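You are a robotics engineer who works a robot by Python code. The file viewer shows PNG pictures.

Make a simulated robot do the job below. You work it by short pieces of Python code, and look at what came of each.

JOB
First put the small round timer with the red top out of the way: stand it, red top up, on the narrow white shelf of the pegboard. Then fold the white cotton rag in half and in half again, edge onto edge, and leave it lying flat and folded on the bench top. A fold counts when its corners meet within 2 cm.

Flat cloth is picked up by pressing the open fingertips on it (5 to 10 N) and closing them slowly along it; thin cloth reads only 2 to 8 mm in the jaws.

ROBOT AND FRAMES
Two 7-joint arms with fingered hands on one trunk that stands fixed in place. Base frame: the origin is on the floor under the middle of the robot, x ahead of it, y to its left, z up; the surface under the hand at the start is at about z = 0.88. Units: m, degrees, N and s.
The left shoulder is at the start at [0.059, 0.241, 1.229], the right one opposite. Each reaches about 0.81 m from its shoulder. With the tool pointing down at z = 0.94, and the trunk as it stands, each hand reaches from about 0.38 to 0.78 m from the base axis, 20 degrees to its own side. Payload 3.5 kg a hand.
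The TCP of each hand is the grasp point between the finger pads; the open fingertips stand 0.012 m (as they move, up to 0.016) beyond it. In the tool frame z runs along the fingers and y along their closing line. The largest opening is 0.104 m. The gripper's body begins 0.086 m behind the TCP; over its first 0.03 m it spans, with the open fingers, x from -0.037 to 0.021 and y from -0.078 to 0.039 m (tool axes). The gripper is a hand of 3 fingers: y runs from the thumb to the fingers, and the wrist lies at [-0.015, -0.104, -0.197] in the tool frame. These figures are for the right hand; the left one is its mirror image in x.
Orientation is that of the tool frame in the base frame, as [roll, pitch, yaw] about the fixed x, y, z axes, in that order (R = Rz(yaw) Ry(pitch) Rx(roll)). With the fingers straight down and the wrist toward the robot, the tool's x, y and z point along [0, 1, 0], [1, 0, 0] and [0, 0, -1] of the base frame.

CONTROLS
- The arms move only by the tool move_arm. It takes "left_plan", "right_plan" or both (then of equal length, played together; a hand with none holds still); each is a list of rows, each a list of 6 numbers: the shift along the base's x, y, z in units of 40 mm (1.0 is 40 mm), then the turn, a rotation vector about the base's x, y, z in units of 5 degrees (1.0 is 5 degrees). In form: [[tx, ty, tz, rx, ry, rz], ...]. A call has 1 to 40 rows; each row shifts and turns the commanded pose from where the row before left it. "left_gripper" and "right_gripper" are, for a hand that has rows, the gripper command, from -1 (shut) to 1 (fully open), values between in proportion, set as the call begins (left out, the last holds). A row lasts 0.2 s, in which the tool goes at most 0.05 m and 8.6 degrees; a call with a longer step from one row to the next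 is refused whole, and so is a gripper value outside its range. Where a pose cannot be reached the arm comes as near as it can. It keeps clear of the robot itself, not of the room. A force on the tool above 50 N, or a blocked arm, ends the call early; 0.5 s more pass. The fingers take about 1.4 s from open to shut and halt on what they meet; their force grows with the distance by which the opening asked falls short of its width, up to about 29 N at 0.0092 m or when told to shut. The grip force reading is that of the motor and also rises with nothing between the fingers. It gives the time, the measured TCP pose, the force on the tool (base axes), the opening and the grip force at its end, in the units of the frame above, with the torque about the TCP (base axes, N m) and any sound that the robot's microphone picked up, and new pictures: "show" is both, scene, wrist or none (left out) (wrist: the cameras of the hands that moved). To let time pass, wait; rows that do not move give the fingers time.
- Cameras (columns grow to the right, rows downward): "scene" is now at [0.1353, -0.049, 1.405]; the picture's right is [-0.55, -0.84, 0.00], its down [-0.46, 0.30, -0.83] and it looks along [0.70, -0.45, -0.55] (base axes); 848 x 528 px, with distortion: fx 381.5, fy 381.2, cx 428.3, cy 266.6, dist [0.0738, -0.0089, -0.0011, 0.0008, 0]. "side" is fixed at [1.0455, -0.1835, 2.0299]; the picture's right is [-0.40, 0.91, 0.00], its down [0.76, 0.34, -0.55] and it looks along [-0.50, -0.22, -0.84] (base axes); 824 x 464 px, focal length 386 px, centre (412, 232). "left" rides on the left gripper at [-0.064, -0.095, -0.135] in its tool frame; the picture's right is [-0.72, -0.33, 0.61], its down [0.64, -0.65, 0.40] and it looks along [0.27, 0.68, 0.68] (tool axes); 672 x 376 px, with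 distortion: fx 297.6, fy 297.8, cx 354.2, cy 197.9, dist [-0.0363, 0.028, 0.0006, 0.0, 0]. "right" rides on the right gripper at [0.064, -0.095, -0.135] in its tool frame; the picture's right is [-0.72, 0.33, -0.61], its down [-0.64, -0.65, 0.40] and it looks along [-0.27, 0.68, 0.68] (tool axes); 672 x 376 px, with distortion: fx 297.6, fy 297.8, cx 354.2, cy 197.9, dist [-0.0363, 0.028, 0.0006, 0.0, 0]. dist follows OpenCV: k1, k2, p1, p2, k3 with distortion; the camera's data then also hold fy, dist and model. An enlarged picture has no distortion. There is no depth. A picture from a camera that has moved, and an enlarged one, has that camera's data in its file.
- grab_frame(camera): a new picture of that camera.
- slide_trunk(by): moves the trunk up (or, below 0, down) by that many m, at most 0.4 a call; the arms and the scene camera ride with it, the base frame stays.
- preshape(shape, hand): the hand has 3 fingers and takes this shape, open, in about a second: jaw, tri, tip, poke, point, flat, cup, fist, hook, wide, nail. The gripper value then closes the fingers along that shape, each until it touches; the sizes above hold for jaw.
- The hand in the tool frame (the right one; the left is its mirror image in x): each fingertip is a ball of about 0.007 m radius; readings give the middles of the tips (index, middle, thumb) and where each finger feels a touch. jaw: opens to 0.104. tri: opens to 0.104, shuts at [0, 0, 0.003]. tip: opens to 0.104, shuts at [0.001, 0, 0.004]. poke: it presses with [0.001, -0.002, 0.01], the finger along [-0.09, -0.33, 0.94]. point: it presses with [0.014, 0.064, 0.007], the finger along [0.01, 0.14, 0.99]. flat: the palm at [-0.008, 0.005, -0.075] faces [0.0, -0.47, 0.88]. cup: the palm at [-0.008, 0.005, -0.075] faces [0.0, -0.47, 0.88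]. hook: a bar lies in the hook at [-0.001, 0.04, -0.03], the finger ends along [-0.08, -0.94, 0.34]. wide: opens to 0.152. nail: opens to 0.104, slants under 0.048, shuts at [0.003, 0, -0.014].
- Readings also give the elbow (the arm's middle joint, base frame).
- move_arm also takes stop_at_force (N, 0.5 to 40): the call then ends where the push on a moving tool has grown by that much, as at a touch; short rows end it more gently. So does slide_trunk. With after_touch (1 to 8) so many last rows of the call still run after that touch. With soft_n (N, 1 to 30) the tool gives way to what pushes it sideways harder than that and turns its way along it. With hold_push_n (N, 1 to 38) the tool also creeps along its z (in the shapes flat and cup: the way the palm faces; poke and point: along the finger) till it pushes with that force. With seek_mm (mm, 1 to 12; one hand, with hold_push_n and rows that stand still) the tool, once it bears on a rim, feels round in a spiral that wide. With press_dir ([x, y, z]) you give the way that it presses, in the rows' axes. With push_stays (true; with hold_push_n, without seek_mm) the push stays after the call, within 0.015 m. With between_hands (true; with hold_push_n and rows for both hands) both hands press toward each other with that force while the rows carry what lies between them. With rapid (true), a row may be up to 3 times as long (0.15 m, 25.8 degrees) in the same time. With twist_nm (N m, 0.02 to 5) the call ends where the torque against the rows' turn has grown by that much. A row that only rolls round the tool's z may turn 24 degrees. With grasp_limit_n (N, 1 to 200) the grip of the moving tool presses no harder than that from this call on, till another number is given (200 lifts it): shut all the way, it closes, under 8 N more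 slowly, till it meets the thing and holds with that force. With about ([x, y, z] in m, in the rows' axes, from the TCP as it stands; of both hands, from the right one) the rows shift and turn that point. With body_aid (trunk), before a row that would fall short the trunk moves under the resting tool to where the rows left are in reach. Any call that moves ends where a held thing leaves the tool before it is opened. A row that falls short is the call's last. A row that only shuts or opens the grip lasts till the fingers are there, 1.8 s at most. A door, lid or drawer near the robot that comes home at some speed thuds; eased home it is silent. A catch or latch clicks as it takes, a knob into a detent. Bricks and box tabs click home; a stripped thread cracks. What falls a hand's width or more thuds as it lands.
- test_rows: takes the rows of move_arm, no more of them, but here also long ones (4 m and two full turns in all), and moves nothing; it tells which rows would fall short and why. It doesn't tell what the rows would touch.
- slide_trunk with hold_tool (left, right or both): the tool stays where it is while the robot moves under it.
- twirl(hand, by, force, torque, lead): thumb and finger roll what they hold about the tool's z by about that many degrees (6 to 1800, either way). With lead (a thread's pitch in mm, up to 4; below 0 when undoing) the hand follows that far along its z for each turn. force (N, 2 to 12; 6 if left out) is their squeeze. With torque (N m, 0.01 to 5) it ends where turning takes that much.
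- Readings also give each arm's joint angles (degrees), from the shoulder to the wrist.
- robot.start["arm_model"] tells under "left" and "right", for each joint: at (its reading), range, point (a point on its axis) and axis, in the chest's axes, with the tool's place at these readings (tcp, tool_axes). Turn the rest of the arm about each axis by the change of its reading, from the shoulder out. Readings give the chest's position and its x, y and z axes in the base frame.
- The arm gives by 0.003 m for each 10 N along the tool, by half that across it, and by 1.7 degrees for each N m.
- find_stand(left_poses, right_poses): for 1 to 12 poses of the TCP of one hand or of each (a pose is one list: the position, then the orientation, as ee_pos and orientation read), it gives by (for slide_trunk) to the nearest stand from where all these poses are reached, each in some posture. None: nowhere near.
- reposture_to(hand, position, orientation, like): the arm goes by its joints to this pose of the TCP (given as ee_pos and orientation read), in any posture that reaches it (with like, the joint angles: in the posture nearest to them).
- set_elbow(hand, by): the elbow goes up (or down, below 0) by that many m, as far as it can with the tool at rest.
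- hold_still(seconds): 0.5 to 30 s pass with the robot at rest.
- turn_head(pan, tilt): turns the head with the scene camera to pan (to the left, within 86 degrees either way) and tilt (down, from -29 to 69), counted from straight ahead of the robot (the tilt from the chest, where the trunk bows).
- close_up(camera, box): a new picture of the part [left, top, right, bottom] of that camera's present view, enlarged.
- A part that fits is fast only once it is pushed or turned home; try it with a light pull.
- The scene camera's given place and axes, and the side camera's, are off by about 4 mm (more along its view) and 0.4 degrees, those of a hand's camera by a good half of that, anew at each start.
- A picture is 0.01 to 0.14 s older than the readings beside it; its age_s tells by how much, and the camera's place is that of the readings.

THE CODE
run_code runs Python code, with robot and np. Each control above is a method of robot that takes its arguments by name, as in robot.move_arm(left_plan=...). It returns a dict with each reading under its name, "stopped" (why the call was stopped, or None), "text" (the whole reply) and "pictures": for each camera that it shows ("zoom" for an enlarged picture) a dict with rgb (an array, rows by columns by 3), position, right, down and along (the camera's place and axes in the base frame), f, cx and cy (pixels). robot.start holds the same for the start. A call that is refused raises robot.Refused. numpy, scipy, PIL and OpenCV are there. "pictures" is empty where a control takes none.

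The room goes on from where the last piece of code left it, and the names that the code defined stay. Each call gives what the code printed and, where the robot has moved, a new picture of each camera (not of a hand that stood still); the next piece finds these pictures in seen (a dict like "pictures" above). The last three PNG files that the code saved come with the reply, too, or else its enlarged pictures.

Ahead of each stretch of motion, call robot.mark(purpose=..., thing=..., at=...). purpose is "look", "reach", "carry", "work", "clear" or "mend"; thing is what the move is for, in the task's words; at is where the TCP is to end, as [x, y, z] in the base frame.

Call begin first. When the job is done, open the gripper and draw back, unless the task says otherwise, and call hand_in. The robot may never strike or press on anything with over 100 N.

Request:
begin()

```text
The code runs in /workdir/runs/start0.
time: 0.0
left_ee_pos: [0.4724, 0.0046, 1.4204]
left_orientation: [-180.0, 0.1, 90.1]
left_ft_force: [0.0, -0.3, 0.1]
left_ft_torque: [-0.03, -0.02, 0.03]
left_grip_width: 0.1033
left_gripper_force: 0.1
left_shape: jaw
left_fingertips: [[-0.0065, 0.0585, 0.0025], [0.0117, 0.0594, 0.0039], [-0.0001, -0.0592, 0.0024]]
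left_joint angles: [133.1, -2.4, -58.1, 53.7, 69.7, -115.2, 51.5]
left_elbow: [0.2897, 0.2053, 1.4211]
right_ee_pos: [0.3612, -0.3992, 1.498]
right_orientation: [-179.9, 0.0, 90.0]
right_ft_force: [0.3, 0.4, 0.6]
right_ft_torque: [0.01, -0.01, 0.01]
right_grip_width: 0.1035
right_gripper_force: 0.2
right_shape: jaw
right_fingertips: [[0.0068, 0.0579, 0.0031], [-0.0121, 0.0588, 0.0037], [-0.0002, -0.0593, 0.0025]]
right_joint angles: [168.9, 46.1, -101.8, 57.4, 103.4, -115.2, 11.8]
right_elbow: [0.1312, -0.4399, 1.4468]
trunk travel left (down, up): [-0.325, 0.429]
chest position: [0.0391, 0.0003, 1.2311]
chest axes: [[0.9942, 0.0, -0.1078], [0.0, 1.0, 0.0], [0.1078, 0.0, 0.9942]]
head pan, tilt: [-33.0, 33.6]
at 0 s; pictures: scene, right, left, side
```

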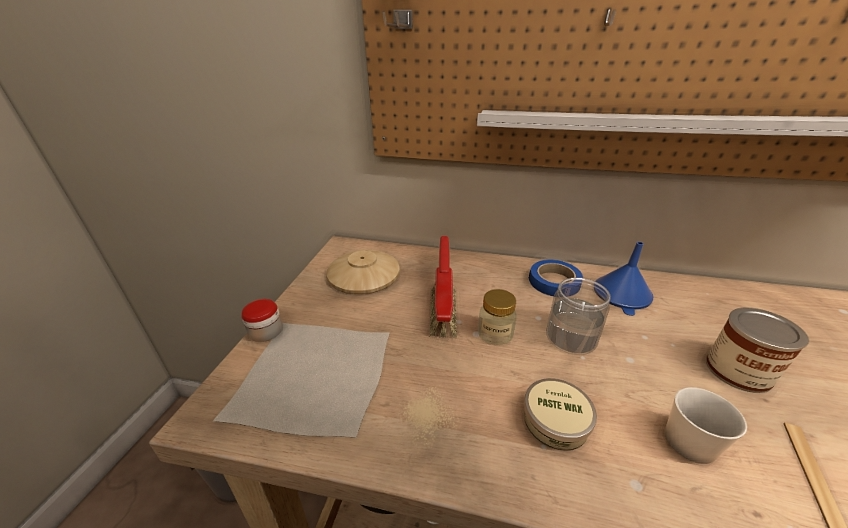

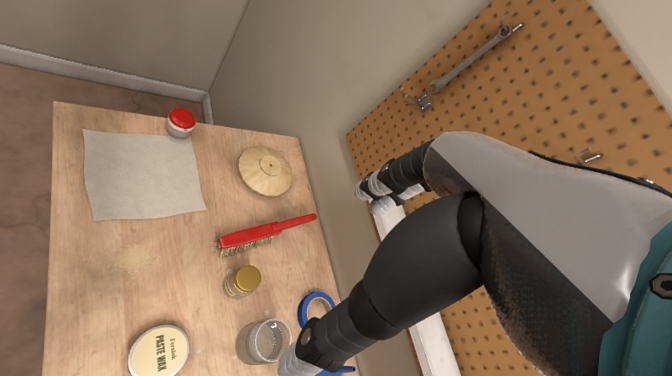

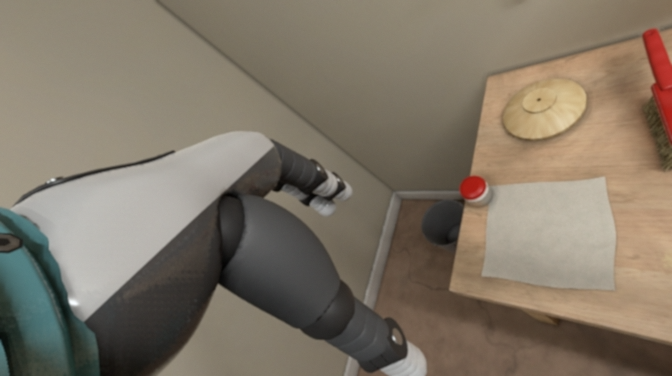

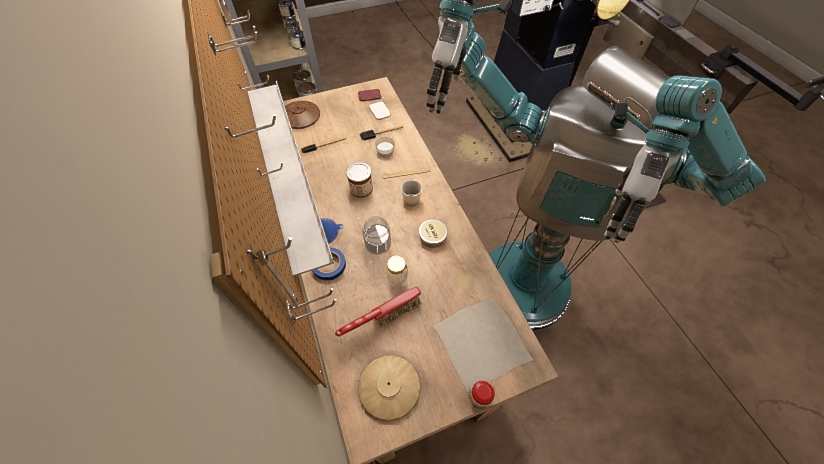

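```python
import numpy as np, cv2
from PIL import Image
print(robot.start.keys())
for k,v in robot.start['pictures'].items():
    print(k,{a:(b if a!='rgb' else b.shape) for a,b in v.items()})
print(robot.start['arm_model'])
P0=robot.start['pictures']
z1=robot.close_up(camera='scene',box=[190,270,410,450])
z2=robot.close_up(camera='side',box=[420,290,570,420])
z3=robot.close_up(camera='right',box=[60,90,240,240])
for z in (z1,z2,z3):
    print({a:(b if a!='rgb' else b.shape) for a,b in z['pictures']['zoom'].items()})
```

```text
dict_keys(['stopped', 'text', 'time', 'left_ee_pos', 'left_orientation', 'left_ft_force', 'left_ft_torque', 'left_grip_width', 'left_gripper_force', 'left_shape', 'left_fingertips', 'left_joint angles', 'left_elbow', 'right_ee_pos', 'right_orientation', 'right_ft_force', 'right_ft_torque', 'right_grip_width', 'right_gripper_force', 'right_shape', 'right_fingertips', 'right_joint angles', 'right_elbow', 'trunk travel left (down, up)', 'chest position', 'chest axes', 'head pan, tilt', 'pictures', 'arm_model'])
scene {'position': array([ 0.1353, -0.049 ,  1.405 ]), 'right': array([-0.5451, -0.8383,  0.    ]), 'down': array([-0.4645,  0.302 , -0.8325]), 'along': array([ 0.6979, -0.4538, -0.554 ]), 'f': 381.5, 'cx': 428.3, 'cy': 266.6, 'fy': 381.2, 'dist': array([ 0.0738, -0.0089, -0.0011,  0.0008,  0.    ]), 'model': 'radial', 'age_s': 0.053, 'rgb': (528, 848, 3)}
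right {'position': array([ 0.2659, -0.3348,  1.6349]), 'right': array([ 0.3257, -0.7186,  0.6144]), 'down': array([-0.6532, -0.6408, -0.4034]), 'along': array([ 0.6837, -0.2699, -0.6781]), 'f': 297.6, 'cx': 354.2, 'cy': 197.9, 'fy': 297.8, 'dist': array([-0.0363,  0.028 ,  0.0006,  0.    ,  0.    ]), 'model': 'radial', 'age_s': 0.029, 'rgb': (376, 672, 3)}
left {'position': array([ 0.3796, -0.0606,  1.5559]), 'right': array([-0.3257, -0.7193, -0.6135]), 'down': array([-0.6533,  0.6403, -0.404 ]), 'along': array([ 0.6835,  0.2693, -0.6784]), 'f': 297.6, 'cx': 354.2, 'cy': 197.9, 'fy': 297.8, 'dist': array([-0.0363,  0.028 ,  0.0006,  0.    ,  0.    ]), 'model': 'radial', 'age_s': 0.026, 'rgb': (376, 672, 3)}
side {'position': array([ 1.0455, -0.1835,  2.0299]), 'right': array([-0.4042,  0.9147,  0.    ]), 'down': array([ 0.7639,  0.3376, -0.5499]), 'along': array([-0.503 , -0.2223, -0.8352]), 'f': 386.0, 'cx': 412.0, 'cy': 232.0, 'age_s': 0.095, 'rgb': (464, 824, 3)}
{'left': {'at': [133.09, -2.38, -58.13, 53.69, 69.7, -115.17, 51.51], 'range': [[-66.0, 170.0], [-23.0, 147.0], [-147.0, 147.0], [2.0, 144.0], [-164.0, 164.0], [-115.0, 115.0], [-172.0, 172.0]], 'point': [[0.02, 0.1735, 0.0], [0.02, 0.2405, 0.0], [0.086, 0.2368, 0.0618], [0.229, 0.2036, 0.2162], [0.2632, 0.154, 0.2878], [0.2861, 0.0199, 0.4195], [0.3237, 0.02, 0.3794]], 'axis': [[0.0, -1.0, 0.0], [-0.6831, 0.0, 0.7303], [-0.7297, 0.0415, -0.6825], [0.5641, -0.5275, -0.6352], [-0.1208, 0.7083, -0.6955], [-0.5703, -0.623, -0.5354], [-0.684, -0.0008, 0.7295]], 'slides': [False, False, False, False, False, False, False], 'tcp': [0.4111, 0.005, 0.2346], 'tool_axes': [[-0.0011, 1.0, 0.0], [0.9942, 0.0011, 0.1073], [0.1073, 0.0001, -0.9942]]}, 'right': {'at': [168.9, 46.05, -101.77, 57.43, 103.36, -115.17, 11.77], 'range':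 [[-66.0, 170.0], [-23.0, 147.0], [-147.0, 147.0], [2.0, 144.0], [-164.0, 164.0], [-115.0, 115.0], [-172.0, 172.0]], 'point': [[0.02, -0.1735, 0.0], [0.02, -0.2405, 0.0], [0.0321, -0.3057, 0.0616], [0.0699, -0.4382, 0.2241], [0.0996, -0.4496, 0.3122], [0.1668, -0.4146, 0.4857], [0.2044, -0.4146, 0.4456]], 'axis': [[0.0, -1.0, 0.0], [0.9813, 0.0, -0.1925], [0.1336, -0.72, 0.681], [-0.9324, 0.1415, 0.3325], [0.3549, 0.185, 0.9164], [0.1491, -0.9789, 0.1399], [0.6844, 0.0, -0.7291]], 'slides': [False, False, False, False, False, False, False], 'tcp': [0.2919, -0.3995, 0.3008], 'tool_axes': [[-0.0004, 1.0, -0.0003], [0.9942, 0.0004, 0.1078], [0.1078, -0.0003, -0.9942]]}}
{'position': array([ 0.1353, -0.049 ,  1.405 ]), 'right': array([-0.5451, -0.8383,  0.    ]), 'down': array([-0.4645,  0.302 , -0.8325]), 'along': array([ 0.6979, -0.4538, -0.554 ]), 'f': 1132.5, 'cx': 796.0, 'cy': -10.1, 'age_s': 0.053, 'rgb': (527, 848, 3)}
{'position': array([ 1.0455, -0.1835,  2.0299]), 'right': array([-0.4042,  0.9147,  0.    ]), 'down': array([ 0.7639,  0.3376, -0.5499]), 'along': array([-0.503 , -0.2223, -0.8352]), 'f': 1377.7, 'cx': 115.8, 'cy': -207.0, 'age_s': 0.095, 'rgb': (464, 824, 3)}
{'position': array([ 0.2659, -0.3348,  1.6349]), 'right': array([ 0.3257, -0.7186,  0.6144]), 'down': array([-0.6532, -0.6408, -0.4034]), 'along': array([ 0.6837, -0.2699, -0.6781]), 'f': 740.6, 'cx': 847.9, 'cy': 271.9, 'age_s': 0.029, 'rgb': (378, 672, 3)}
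at 0 s; pictures: 002_zoom.png, 003_zoom.png, 004_zoom.png
```

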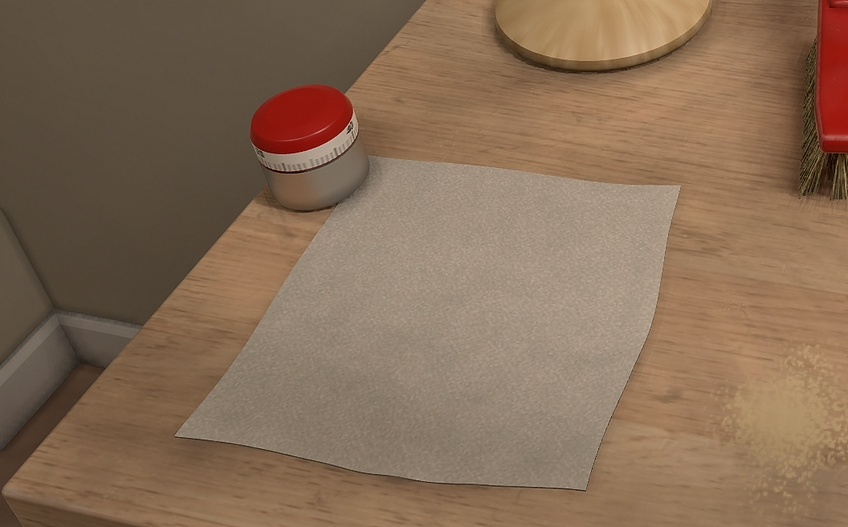

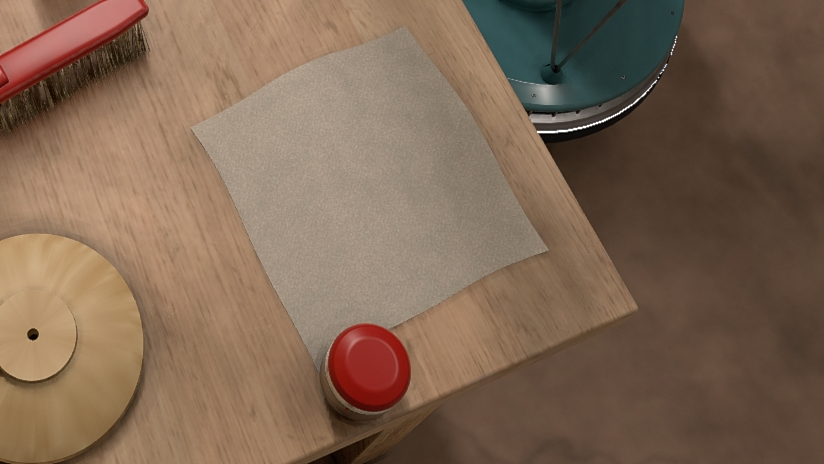

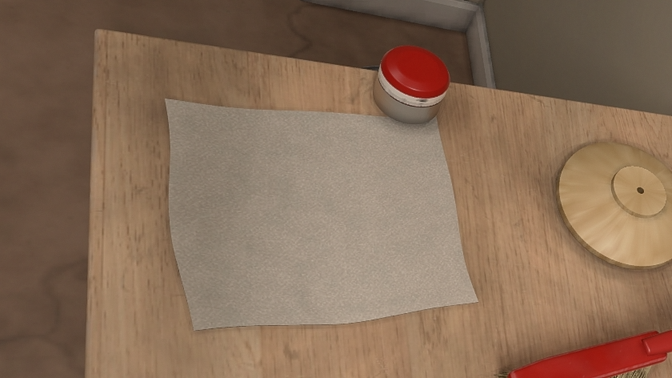

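```python
from scipy.spatial.transform import Rotation as Rot
def ray(c,u,v):
    if 'dist' in c and c.get('dist') is not None:
        K=np.array([[c['f'],0,c['cx']],[0,c.get('fy',c['f']),c['cy']],[0,0,1]])
        x,y=cv2.undistortPoints(np.array([[[u,v]]],float),K,np.array(c['dist'],float))[0,0]
    else:
        x=(u-c['cx'])/c['f'];y=(v-c['cy'])/c['f']
    d=np.array(c['along'])+x*np.array(c['right'])+y*np.array(c['down'])
    return np.array(c['position'],float),d/np.linalg.norm(d)
def onz(c,u,v,z):
    o,d=ray(c,u,v);return o+d*(z-o[2])/d[2]
def tri(obs):
    A=np.zeros((3,3));b=np.zeros(3);rs=[]
    for c,u,v in obs:
        o,d=ray(c,u,v);M=np.eye(3)-np.outer(d,d);A+=M;b+=M@o;rs.append((o,M))
    p=np.linalg.solve(A,b)
    return p,[round(float(np.linalg.norm(M@(p-o))),4) for o,M in rs]
def proj(c,p):
    q=np.array(p,float)-c['position'];x=q@c['right']/(q@c['along']);y=q@c['down']/(q@c['along'])
    if c.get('dist') is not None:
        k1,k2,p1,p2,k3=c['dist'];r2=x*x+y*y;s=1+k1*r2+k2*r2*r2+k3*r2**3
        x,y=x*s+2*p1*x*y+p2*(r2+2*x*x),y*s+p1*(r2+2*y*y)+2*p2*x*y
    return np.array([c['cx']+c['f']*x,c['cy']+c.get('fy',c['f'])*y])
np.set_printoptions(precision=4,suppress=True)
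a,b,c_=[z['pictures']['zoom'] for z in (z1,z2,z3)]
print('near-left',tri([(a,175,436),(b,548,251),(c_,165,98)]))
print('near-right',tri([(a,586,490),(b,404,27),(c_,194,330)]))
print('far-right',tri([(a,680,185),(b,192,130),(c_,478,301)]))
print('table corner',tri([(a,3,491),(b,637,309),(c_,96,30)]))
print('timer top',tri([(a,301,113),(b,370,364),(c_,416,69)]))
print('far-left',onz(c_,437,116,0.88))
z4=robot.close_up(camera='scene',box=[440,60,700,200])
z5=robot.close_up(camera='side',box=[230,170,400,330])
z6=robot.close_up(camera='left',box=[430,150,640,310])
```

```text
near-left (array([0.6197, 0.0215, 0.8787]), [0.004, 0.0049, 0.0012])
near-right (array([ 0.4759, -0.1462,  0.8754]), [0.0025, 0.0045, 0.0022])
far-right (array([ 0.6427, -0.2878,  0.8779]), [0.0014, 0.0018, 0.0023])
table corner (array([0.6345, 0.099 , 0.876 ]), [0.0049, 0.0051, 0.0012])
timer top (array([ 0.7761, -0.0909,  0.9363]), [0.003, 0.0038, 0.0026])
far-left [ 0.7835 -0.1217  0.88  ]
at 0 s; pictures: 005_zoom.png, 006_zoom.png, 007_zoom.png
```

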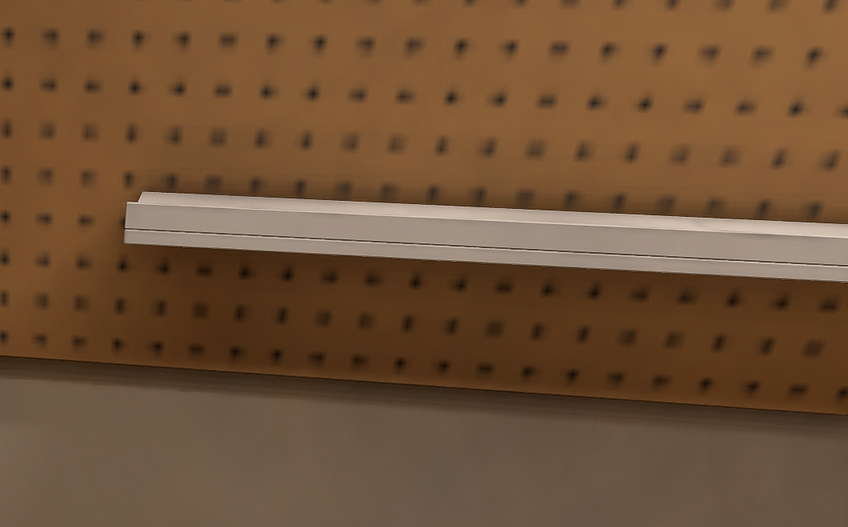

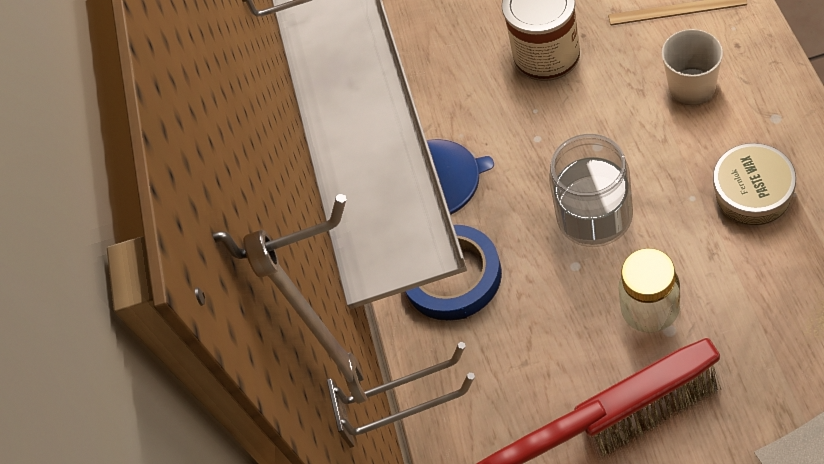

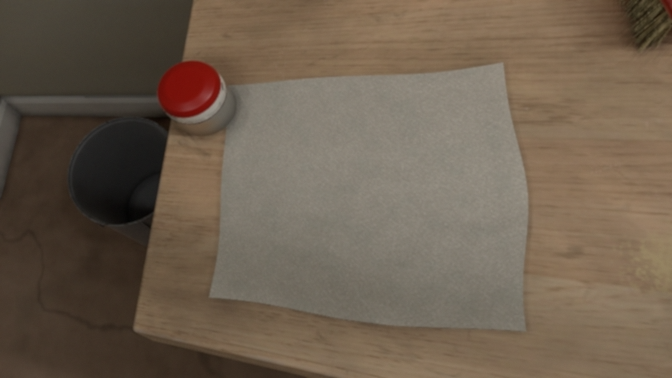

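```python
d,e,f_=[z['pictures']['zoom'] for z in (z4,z5,z6)]
print('front-left lip top',tri([(d,126,202),(e,465,268)]))
print('back-left',tri([(d,143,192),(e,349,305)]))
for nm,o in dict(NL=[(a,175,436),(b,548,251),(c_,165,98),(f_,210,297)],NR=[(a,586,490),(b,404,27),(c_,194,330),(f_,525,331)],FR=[(a,680,185),(b,192,130),(c_,478,301),(f_,503,63)],TC=[(a,3,491),(b,637,309),(c_,96,30),(f_,134,329)],top=[(a,301,113),(b,370,364),(c_,416,69),(f_,189,86)]).items():
    print(nm,tri(o))
z7=robot.close_up(camera='scene',box=[225,285,300,350])
z8=robot.close_up(camera='side',box=[200,60,380,290])
z9=robot.close_up(camera='right',box=[340,0,672,376])
```

```text
front-left lip top (array([ 0.7187, -0.5314,  1.2422]), [0.0055, 0.0055])
back-left (array([ 0.7825, -0.6013,  1.2302]), [0.0024, 0.0024])
NL (array([0.6194, 0.0217, 0.8785]), [0.0039, 0.0051, 0.0009, 0.0009])
NR (array([ 0.476 , -0.1458,  0.875 ]), [0.0021, 0.0049, 0.0019, 0.0013])
FR (array([ 0.6425, -0.2875,  0.8774]), [0.0017, 0.0021, 0.0018, 0.0012])
TC (array([0.6346, 0.0993, 0.876 ]), [0.0046, 0.0053, 0.0012, 0.0008])
top (array([ 0.7757, -0.0908,  0.936 ]), [0.0033, 0.0039, 0.0022, 0.0012])
at 0 s; pictures: 008_zoom.png, 009_zoom.png, 010_zoom.png
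```

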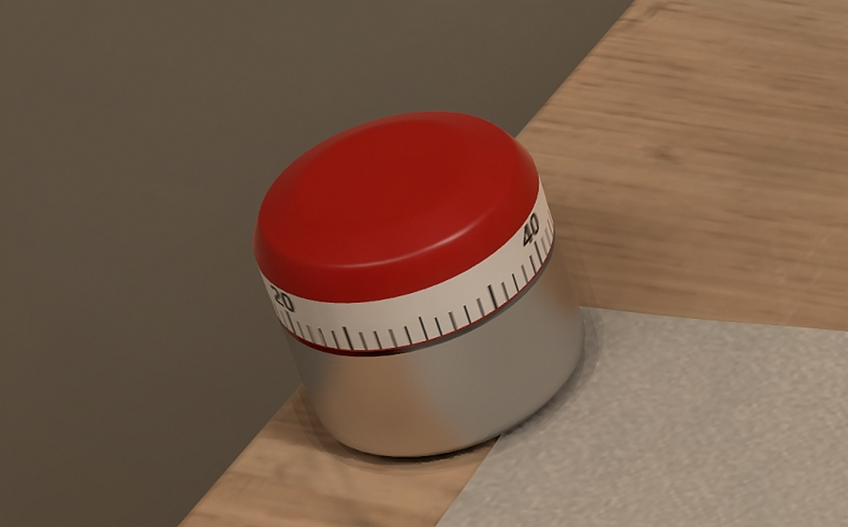

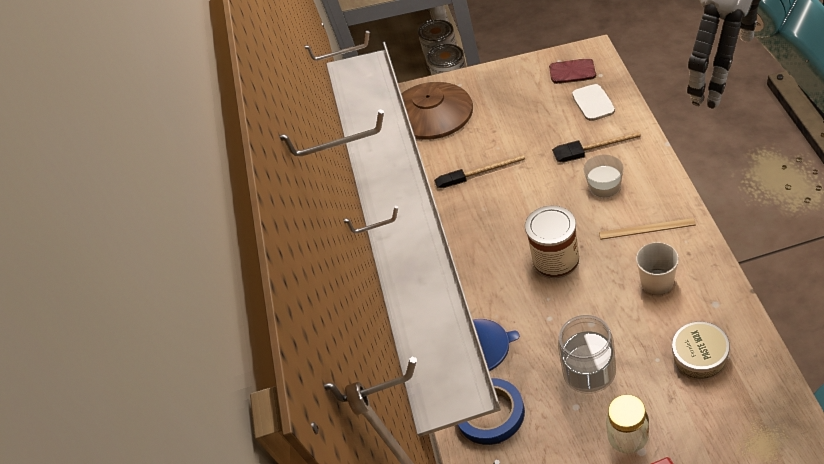

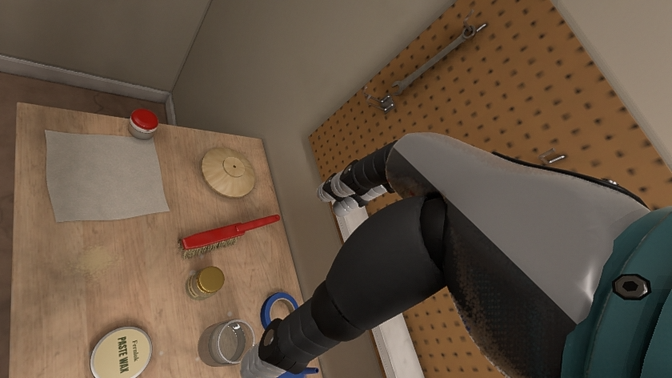

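```python
g,h,i_=[z['pictures']['zoom'] for z in (z7,z8,z9)]
S=P0['scene'];D=P0['side'];RC=P0['right'];LC=P0['left']
# bench axes
TC=np.array([0.6346,0.0993,0.877])
print('front edge pts',onz(D,557,377,.877),onz(D,386,77,.877),onz(S,150,443,.877),onz(S,500,522,.877))
print('left edge',onz(S,334,236,.877),onz(RC,299,138,.877))
for z in (1.225,1.235,1.245):
    print(z,'lip',onz(h,499,408,z),onz(h,385,43,z),'back',onz(h,418,434,z),onz(h,327,64,z))
print('lip scene/side', onz(d,126,202,1.243), onz(d,847,237,1.243))
# timer size
for cam,p1,p2 in ((b,(322,375),(411,372)),(c_,(379,75),(450,80)),(f_,(158,95),(224,88)),(g,(254,250),(541,180))):
    o,d1=ray(cam,*p1);_,d2=ray(cam,*p2)
    print('diam',np.arccos(d1@d2)*np.linalg.norm(np.array([0.776,-0.091,0.925])-o))
z10=robot.close_up(camera='scene',box=[360,0,848,180])
z11=robot.close_up(camera='side',box=[200,100,340,330])
z12=robot.close_up(camera='right',box=[380,0,672,220])
```

```text
front edge pts [0.6384 0.0911 0.877 ] [-0.4229 -0.9707  0.877 ] [0.6343 0.1032 0.877 ] [ 0.2782 -0.2466  0.877 ]
left edge [ 1.0765 -0.3432  0.877 ] [ 1.0706 -0.3422  0.877 ]
1.225 lip [ 0.715  -0.5343  1.225 ] [ 0.1901 -1.0589  1.225 ] back [ 0.7825 -0.6024  1.225 ] [ 0.2743 -1.1133  1.225 ]
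1.235 lip [ 0.7192 -0.5299  1.235 ] [ 0.2007 -1.0481  1.235 ] back [ 0.7857 -0.5972  1.235 ] [ 0.2839 -1.1017  1.235 ]
1.245 lip [ 0.7233 -0.5255  1.245 ] [ 0.2113 -1.0372  1.245 ] back [ 0.789 -0.592  1.245] [ 0.2935 -1.0902  1.245 ]
lip scene/side [ 0.7234 -0.5415  1.243 ] [ 0.461  -0.7989  1.243 ]
diam 0.06623384035679512
diam 0.06328369310132692
diam 0.061133428169733994
diam 0.06309427656038753
at 0 s; pictures: 011_zoom.png, 012_zoom.png, 013_zoom.png
```

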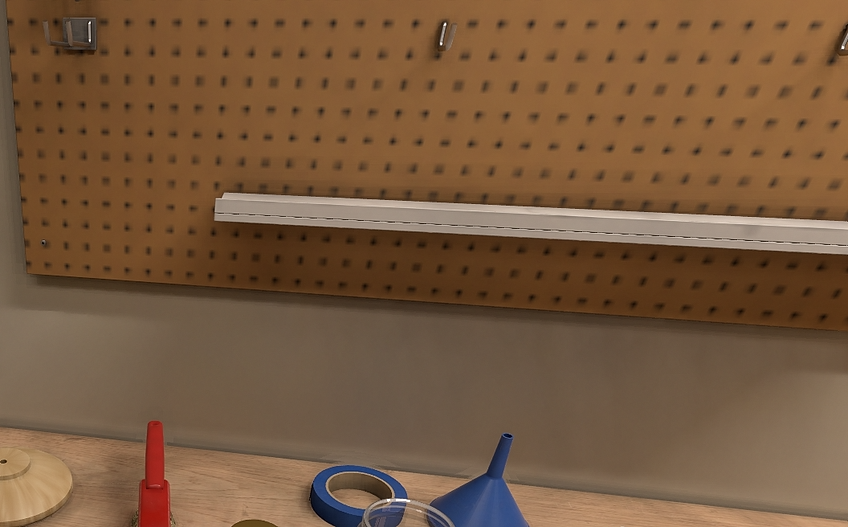

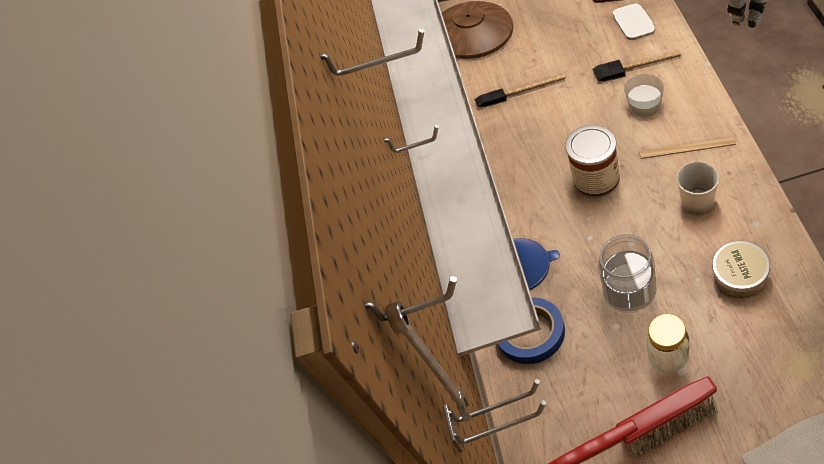

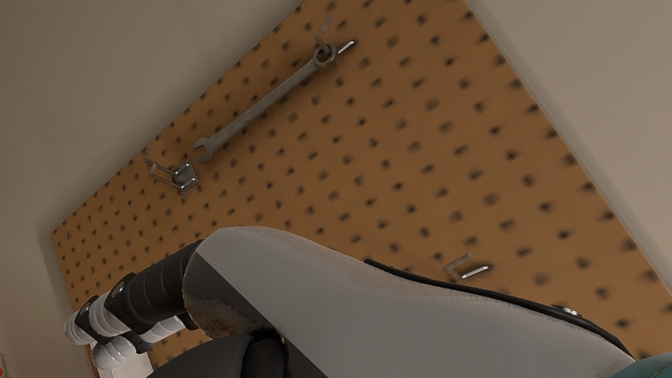

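```python
j,k_,l_=[z['pictures']['zoom'] for z in (z10,z11,z12)]
U=np.array([1,-1,0])/2**.5; Rr=np.array([-1,-1,0])/2**.5; Z=np.array([0,0,1.])
def B(p): return np.array([p@U,p@Rr,p[2]])
def W(u,r,z): return u*U+r*Rr+z*Z
p,res=tri([(j,444,24),(k_,386,140),(l_,490,268)]);print('hookB',B(p),res)
p,res=tri([(k_,369,306),(l_,353,43)]);print('hookA',B(p),res)
p,res=tri([(j,27,272),(P0['right'],346,135)]);print('board corner',B(p),res)
for n,p in dict(NL=[0.6194,0.0217,0.8785],NR=[0.476,-0.1458,0.875],FR=[0.6425,-0.2875,0.8774],FL=[0.7835,-0.1217,0.88],T=[0.7757,-0.0908,0.936],TC=TC).items(): print(n,B(np.array(p)))
AM=robot.start['arm_model']
def fk(hand,q,cp,cR):
    m=AM[hand];R=np.eye(3);t=np.zeros(3);pts=[]
    for i in range(7):
        ax=np.array(m['axis'][i]);ax=ax/np.linalg.norm(ax);pt=np.array(m['point'][i])
        pts.append(cp+cR@(R@pt+t))
        Ri=Rot.from_rotvec(ax*np.radians(q[i]-m['at'][i])).as_matrix()
        t=t+R@(pt-Ri@pt);R=R@Ri
    p=R@np.array(m['tcp'])+t;Rt=R@np.array(m['tool_axes']).T
    return cp+cR@p,cR@Rt,np.array(pts)
cp0=np.array(robot.start['chest position']);cR0=np.array(robot.start['chest axes']).T
for hnd in('left','right'):
    p,R,pts=fk(hnd,robot.start[hnd+'_joint angles'],cp0,cR0);print(p,Rot.from_matrix(R).as_euler('xyz',degrees=True));print(pts)
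    print((pts-p)@R)
def eul(R): return Rot.from_matrix(R).as_euler('xyz',degrees=True)
def mat(e): return Rot.from_euler('xyz',e,degrees=True).as_matrix()
def toolR(yaz,tilt_y=0,tilt_x=0):
    # tool y at azimuth yaz, z down; then turn about tool y and tool x
    y=np.array([np.cos(np.radians(yaz)),np.sin(np.radians(yaz)),0]);z=-Z;x=np.cross(y,z)
    return np.column_stack([x,y,z])@Rot.from_euler('y',tilt_y,degrees=True).as_matrix()@Rot.from_euler('x',tilt_x,degrees=True).as_matrix()
print(toolR(45,-30))
for yaz,ty in((45,-30),(45,-45),(45,-60),(-135,30),(-135,45),(-135,60),(-110,45),(20,-45)):
    ps=list(W(0.932,0.0,1.25))+list(eul(toolR(yaz,ty)))
    print(yaz,ty,robot.find_stand(right_poses=[ps])['text'])
```

```text
hookB [0.9586 0.0081 1.4822] [0.1069, 0.0297, 0.1158]
hookA [ 0.9773 -0.2894  1.5887] [0.0003, 0.0003]
board corner [ 0.9723 -0.3653  1.1265] [0.0017, 0.0017]
NL [ 0.4226 -0.4533  0.8785]
NR [ 0.4397 -0.2335  0.875 ]
FR [ 0.6576 -0.251   0.8774]
FL [ 0.6401 -0.468   0.88  ]
T [ 0.6127 -0.4843  0.936 ]
TC [ 0.3785 -0.5189  0.877 ]
[0.4728 0.0052 1.4201] [-179.9669   -0.024    90.0281]
[[0.059  0.1738 1.2289]
 [0.059  0.2408 1.2289]
 [0.1313 0.2371 1.2833]
 [0.29   0.2038 1.4214]
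 [0.3317 0.1542 1.4889]
 [0.3685 0.0201 1.6174]
 [0.4016 0.0202 1.5735]]
[[ 0.1688 -0.4137  0.1915]
 [ 0.2358 -0.4136  0.1915]
 [ 0.232  -0.3414  0.1371]
 [ 0.1987 -0.1827 -0.0011]
 [ 0.1491 -0.1411 -0.0687]
 [ 0.015  -0.1044 -0.1972]
 [ 0.0151 -0.0713 -0.1533]]
[ 0.3616 -0.3995  1.4984] [-179.9459   -0.0836   89.9834]
[[ 0.059  -0.1732  1.2289]
 [ 0.059  -0.2402  1.2289]
 [ 0.0776 -0.3055  1.2888]
 [ 0.1327 -0.4381  1.4462]
 [ 0.1718 -0.4496  1.5306]
 [ 0.2573 -0.4149  1.6958]
 [ 0.2904 -0.4149  1.6519]]
[[ 0.2259 -0.3025  0.2701]
 [ 0.1589 -0.3024  0.27  ]
 [ 0.0937 -0.2838  0.21  ]
 [-0.0387 -0.2289  0.0524]
 [-0.0501 -0.1899 -0.032 ]
 [-0.0151 -0.1045 -0.1973]
 [-0.0151 -0.0714 -0.1534]]
[[-0.6124  0.7071  0.3536]
 [ 0.6124  0.7071 -0.3536]
 [-0.5     0.     -0.866 ]]
45 -30 by: None
45 -45 by: None
45 -60 by: None
-135 30 by: None
-135 45 by: None
-135 60 by: None
-110 45 by: None
20 -45 by: None
at 0 s; pictures: scene, side
```

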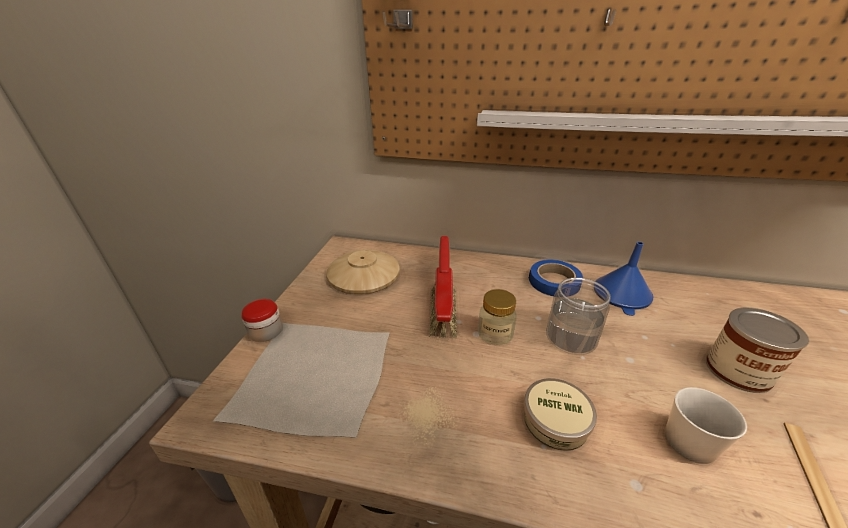

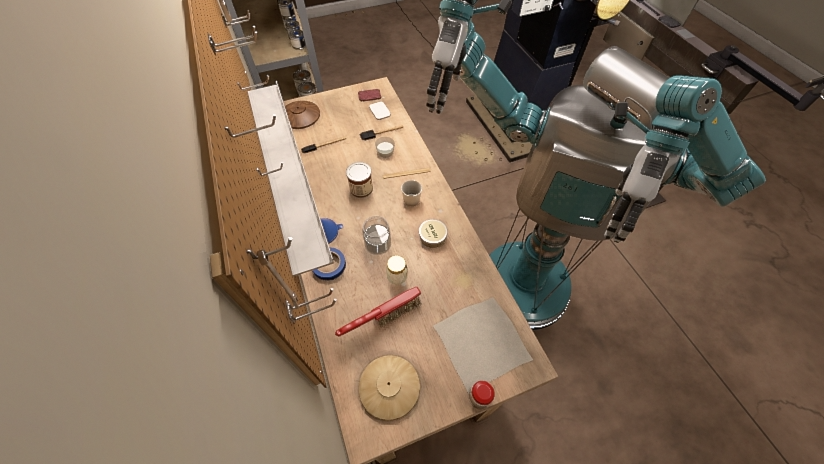

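```python
from scipy.optimize import least_squares
def ik(hand,p,R,cp=cp0,cR=cR0,q0=None,n=8,seed=0,margin=3):
    rg=np.array(AM[hand]['range']);lo=rg[:,0]+margin;hi=rg[:,1]-margin
    rng=np.random.default_rng(seed);out=[]
    starts=[np.clip(q0,lo+.1,hi-.1)] if q0 is not None else [rng.uniform(lo,hi) for _ in range(n)]
    for s in starts:
        def f(q):
            pp,RR,_=fk(hand,q,cp,cR)
            return np.r_[(pp-p)*1000,Rot.from_matrix(RR@R.T).as_rotvec()*200,(q-s)*0.002]
        r=least_squares(f,s,bounds=(lo,hi),max_nfev=60)
        out.append((np.linalg.norm(r.fun[:6]),r.x))
    out.sort(key=lambda t:t[0]);return out
# max shoulder-wrist
for q4 in (2,10,20,30,40):
    q=list(AM['right']['at']);q[3]=q4;_,_,pts=fk('right',q,cp0,cR0);print(q4,np.linalg.norm(pts[5]-pts[1]))
import time
t=time.time()
for yaz,ty,r in ((45,-60,0),(45,-75,0),(45,-75,0.1),(-135,75,0.15),(-135,60,0.2),(20,-60,0.0),(0,-45,0.05),(-45,0,.1)):
    R=toolR(yaz,ty);p=W(0.932,r,1.25)
    o=ik('right',p,R,n=3)
    wr=p+R@[-0.015,-0.104,-0.197]
    print(yaz,ty,r,round(np.linalg.norm(wr-[0.059,-0.24,1.229]),3),round(o[0][0],1),o[0][1].round(0),robot.find_stand(right_poses=[list(p)+list(eul(R))])['text'])
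print(time.time()-t)
```

```text
2 0.5810336124844896
10 0.5829160265974201
20 0.5812818753418753
30 0.5752307290534074
40 0.5648088145737189
45 -60 0 0.573 0.0 [ 121.   27.  109.   32.  -68.  -58. -140.] by: None
45 -75 0 0.542 0.0 [ 117.   16.  104.   55.  -40.  -60. -169.] by: 0.0
45 -75 0.1 0.546 0.0 [ 117.   27.   98.   52.  -37.  -71. -169.] by: 0.0
-135 75 0.15 0.536 0.0 [ 70.  48. -13.  58. 151.  76. -46.] by: 0.0
-135 60 0.2 0.554 21.8 [109.  41. -40.   5. 161.  63. -54.] by: 0.0
20 -60 0.0 0.555 0.0 [ 135.   21.  144.   47. -125.  -18. -113.] by: None
0 -45 0.05 0.589 4.4 [ 121.   37. -140.   11.  -67.   48.  138.] by: None
-45 0 0.1 0.654 47.9 [ 125.   36.  123.   11. -142.  -57.   -2.] by: None
9.135783433914185
at 0 s; pictures: scene, side
```

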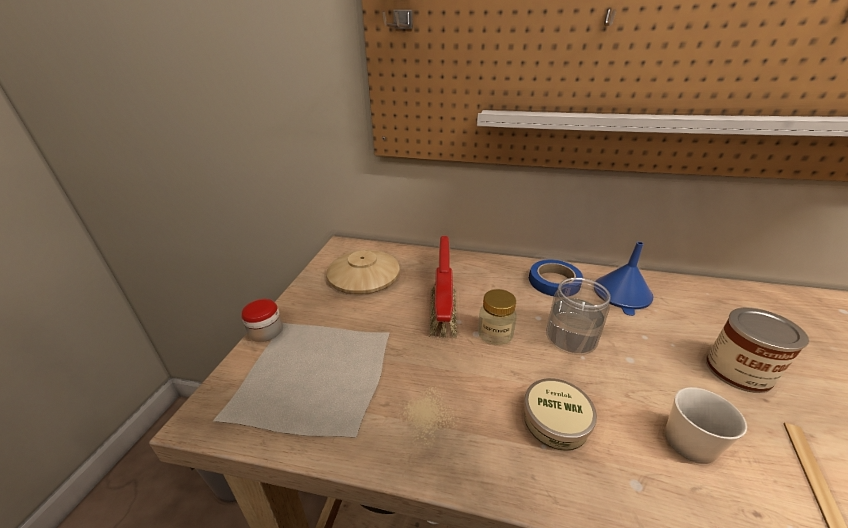

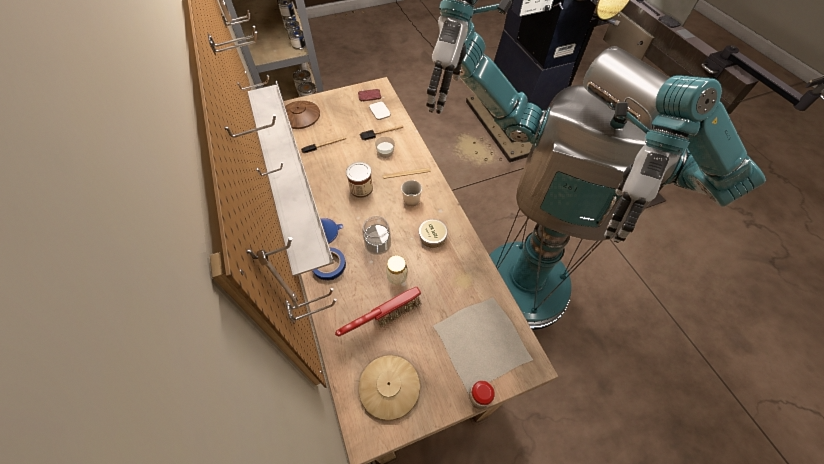

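```python
T=np.array([0.7757,-0.0908,0.877+0.025])
def pose(p,R): return [float(x) for x in list(p)+list(eul(R))]
def fs(l=None,r=None):
    kw={}
    if l: kw['left_poses']=l
    if r: kw['right_poses']=r
    return robot.find_stand(**kw)['text']
for ty in (50,60,70):
  for phi in (20,40,60):
    print('timer',ty,phi,fs(r=[pose(T,toolR(phi-90,ty))]))
for ty in (50,55,60,65):
  for phi,r in ((-45,0.2),(-30,0.15),(-30,0.1),(-20,0.1),(-20,0.15)):
    R=toolR(phi-90,ty);p=W(0.928,r,1.253);wr=p+R@[-0.015,-0.104,-0.197]
    print('shelf',ty,phi,r,round(np.linalg.norm(wr-[0.059,-0.24,1.229]),3),fs(r=[pose(p,R)]), '| both',fs(r=[pose(p,R),pose(T,toolR(40-90,ty))]))
```

```text
timer 50 20 by: -0.3
timer 50 40 by: -0.3
timer 50 60 by: -0.3
timer 60 20 by: -0.3
timer 60 40 by: -0.2
timer 60 60 by: -0.2
timer 70 20 by: -0.3
timer 70 40 by: -0.2
timer 70 60 by: -0.2
shelf 50 -45 0.2 0.574 by: None | both by: None
shelf 50 -30 0.15 0.554 by: 0.0 | both by: None
shelf 50 -30 0.1 0.559 by: None | both by: None
shelf 50 -20 0.1 0.548 by: 0.0 | both by: None
shelf 50 -20 0.15 0.545 by: 0.0 | both by: None
shelf 55 -45 0.2 0.562 by: None | both by: None
shelf 55 -30 0.15 0.541 by: 0.0 | both by: -0.1
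shelf 55 -30 0.1 0.547 by: 0.0 | both by: None
shelf 55 -20 0.1 0.536 by: 0.0 | both by: -0.1
shelf 55 -20 0.15 0.533 by: 0.0 | both by: -0.1
shelf 60 -45 0.2 0.55 by: 0.0 | both by: None
shelf 60 -30 0.15 0.53 by: 0.0 | both by: -0.1
shelf 60 -30 0.1 0.535 by: 0.0 | both by: -0.1
shelf 60 -20 0.1 0.525 by: 0.0 | both by: -0.1
shelf 60 -20 0.15 0.523 by: 0.0 | both by: -0.1
shelf 65 -45 0.2 0.541 by: 0.0 | both by: -0.1
shelf 65 -30 0.15 0.52 by: 0.0 | both by: -0.2
shelf 65 -30 0.1 0.526 by: 0.0 | both by: -0.2
shelf 65 -20 0.1 0.516 by: 0.0 | both by: -0.2
shelf 65 -20 0.15 0.514 by: 0.0 | both by: -0.2
at 0 s; pictures: scene, side
```

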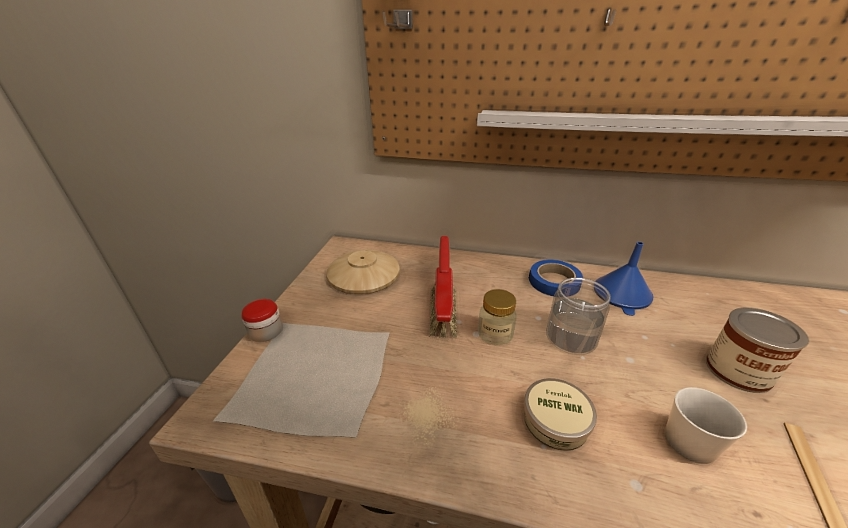

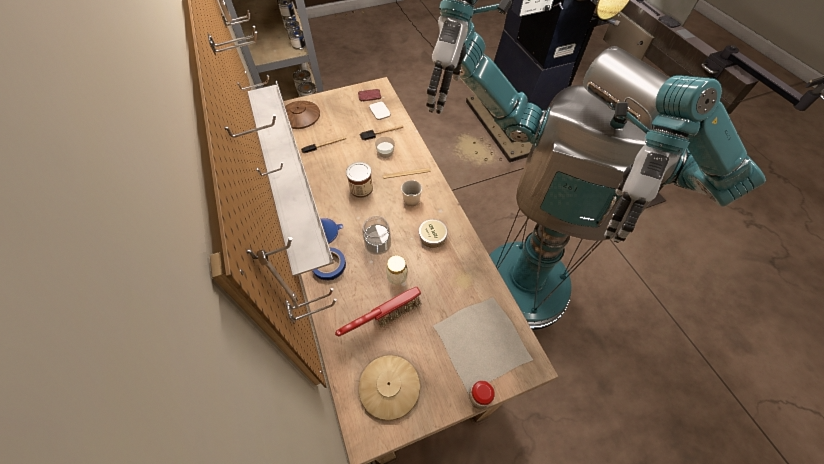

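```python
cn=dict(NL=W(0.423,-0.453,.892),NR=W(0.440,-0.234,.892),FR=W(0.658,-0.251,.892),FL=W(0.640,-0.468,.892))
cen=sum(cn.values())/4
for n,p in cn.items():
    q=p+(cen-p)/np.linalg.norm(cen-p)*0.025
    for az in (-90,-45,0,45,90):
        print(n,az,'L',fs(l=[pose(q,toolR(az))]),'R',fs(r=[pose(q,toolR(az))]))
for x in (0.74,0.78,0.82,0.86,0.9):
    print(x,fs(r=[pose([x,-0.24,.892],toolR(0))]))
z13=robot.close_up(camera='scene',box=[205,385,295,445])
z14=robot.close_up(camera='scene',box=[285,375,395,445])
```

```text
NL -90 L by: -0.3 R by: None
NL -45 L by: -0.2 R by: -0.2
NL 0 L by: -0.2 R by: -0.2
NL 45 L by: -0.3 R by: -0.2
NL 90 L by: None R by: -0.3
NR -90 L by: -0.3 R by: -0.1
NR -45 L by: -0.1 R by: 0.0
NR 0 L by: -0.2 R by: 0.0
NR 45 L by: None R by: 0.0
NR 90 L by: None R by: -0.1
FR -90 L by: None R by: -0.3
FR -45 L by: None R by: -0.1
FR 0 L by: None R by: -0.1
FR 45 L by: None R by: -0.2
FR 90 L by: None R by: -0.3
FL -90 L by: None R by: None
FL -45 L by: None R by: None
FL 0 L by: None R by: -0.3
FL 45 L by: None R by: -0.3
FL 90 L by: None R by: None
0.74 by: -0.3
0.78 by: -0.3
0.82 by: None
0.86 by: None
0.9 by: None
at 0 s; pictures: scene, side, 127_zoom.png, 128_zoom.png
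```

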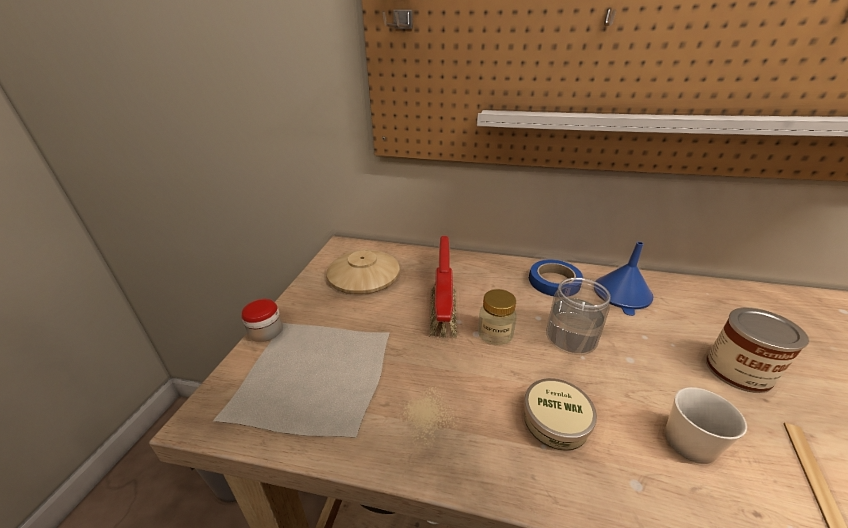

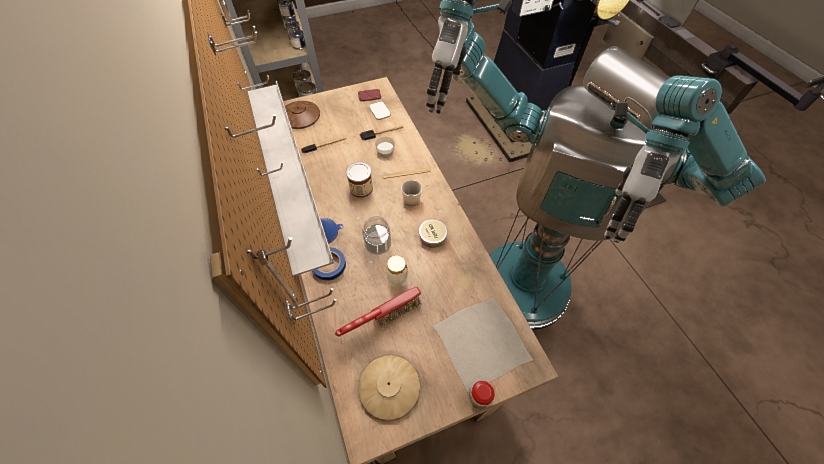

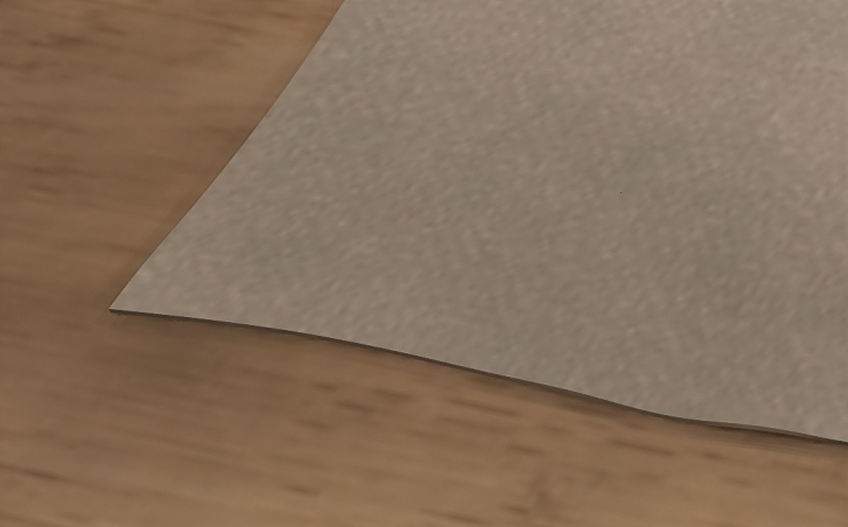

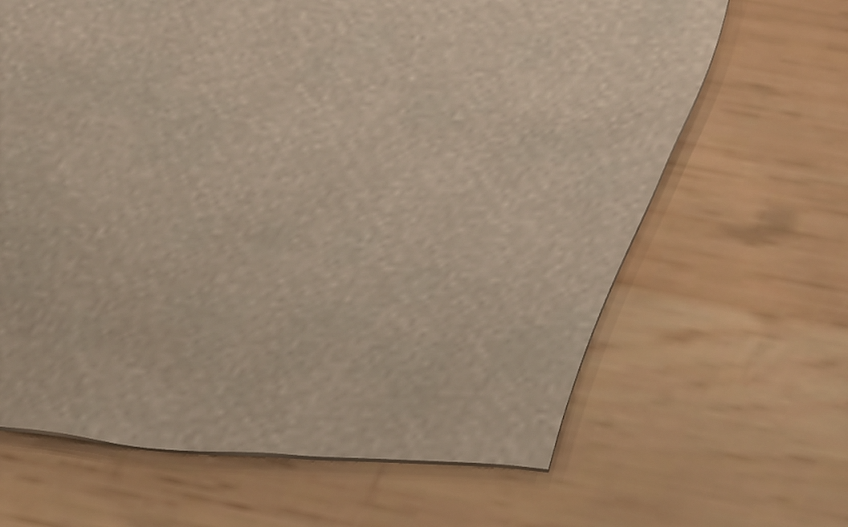

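```python
robot.mark(purpose='reach',thing='timer with the red top',at=[0.776,-0.091,0.902])
st=robot.slide_trunk(by=-0.2)
print(st['text'])
```

```text
time: 2.9
left_ee_pos: [0.4722, 0.0047, 1.2211]
left_orientation: [179.8, 0.2, 90.2]
left_ft_force: [0.1, -0.1, -0.6]
left_ft_torque: [0.0, 0.0, 0.04]
left_grip_width: 0.1033
left_gripper_force: 0.0
left_shape: jaw
left_fingertips: [[-0.0065, 0.0585, 0.0025], [0.0117, 0.0594, 0.0039], [-0.0001, -0.0592, 0.0024]]
left_joint angles: [151.9, 5.0, -66.3, 70.5, 88.6, -115.1, 66.9]
left_elbow: [0.3345, 0.2421, 1.249]
right_ee_pos: [0.4768, -0.3993, 1.2317]
right_orientation: [-168.9, -0.1, 89.9]
right_ft_force: [-0.2, 0.8, 0.1]
right_ft_torque: [-0.03, -0.02, 0.0]
right_grip_width: 0.1035
right_gripper_force: 0.1
right_shape: jaw
right_fingertips: [[0.0068, 0.0579, 0.0031], [-0.0121, 0.0588, 0.0037], [-0.0002, -0.0593, 0.0025]]
right_joint angles: [169.0, 46.8, -101.4, 58.7, 103.3, -115.0, 12.4]
right_elbow: [0.2458, -0.4427, 1.2264]
trunk travel left (down, up): [-0.125, 0.629]
chest position: [0.1086, -0.0005, 1.034]
chest axes: [[0.9527, 0.0, -0.3038], [0.0, 1.0, -0.0001], [0.3038, 0.0001, 0.9527]]
head pan, tilt: [-33.0, 33.6]
the right hand was carried 0.116 m aside
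at 3 s; pictures: scene, right, left, side
```

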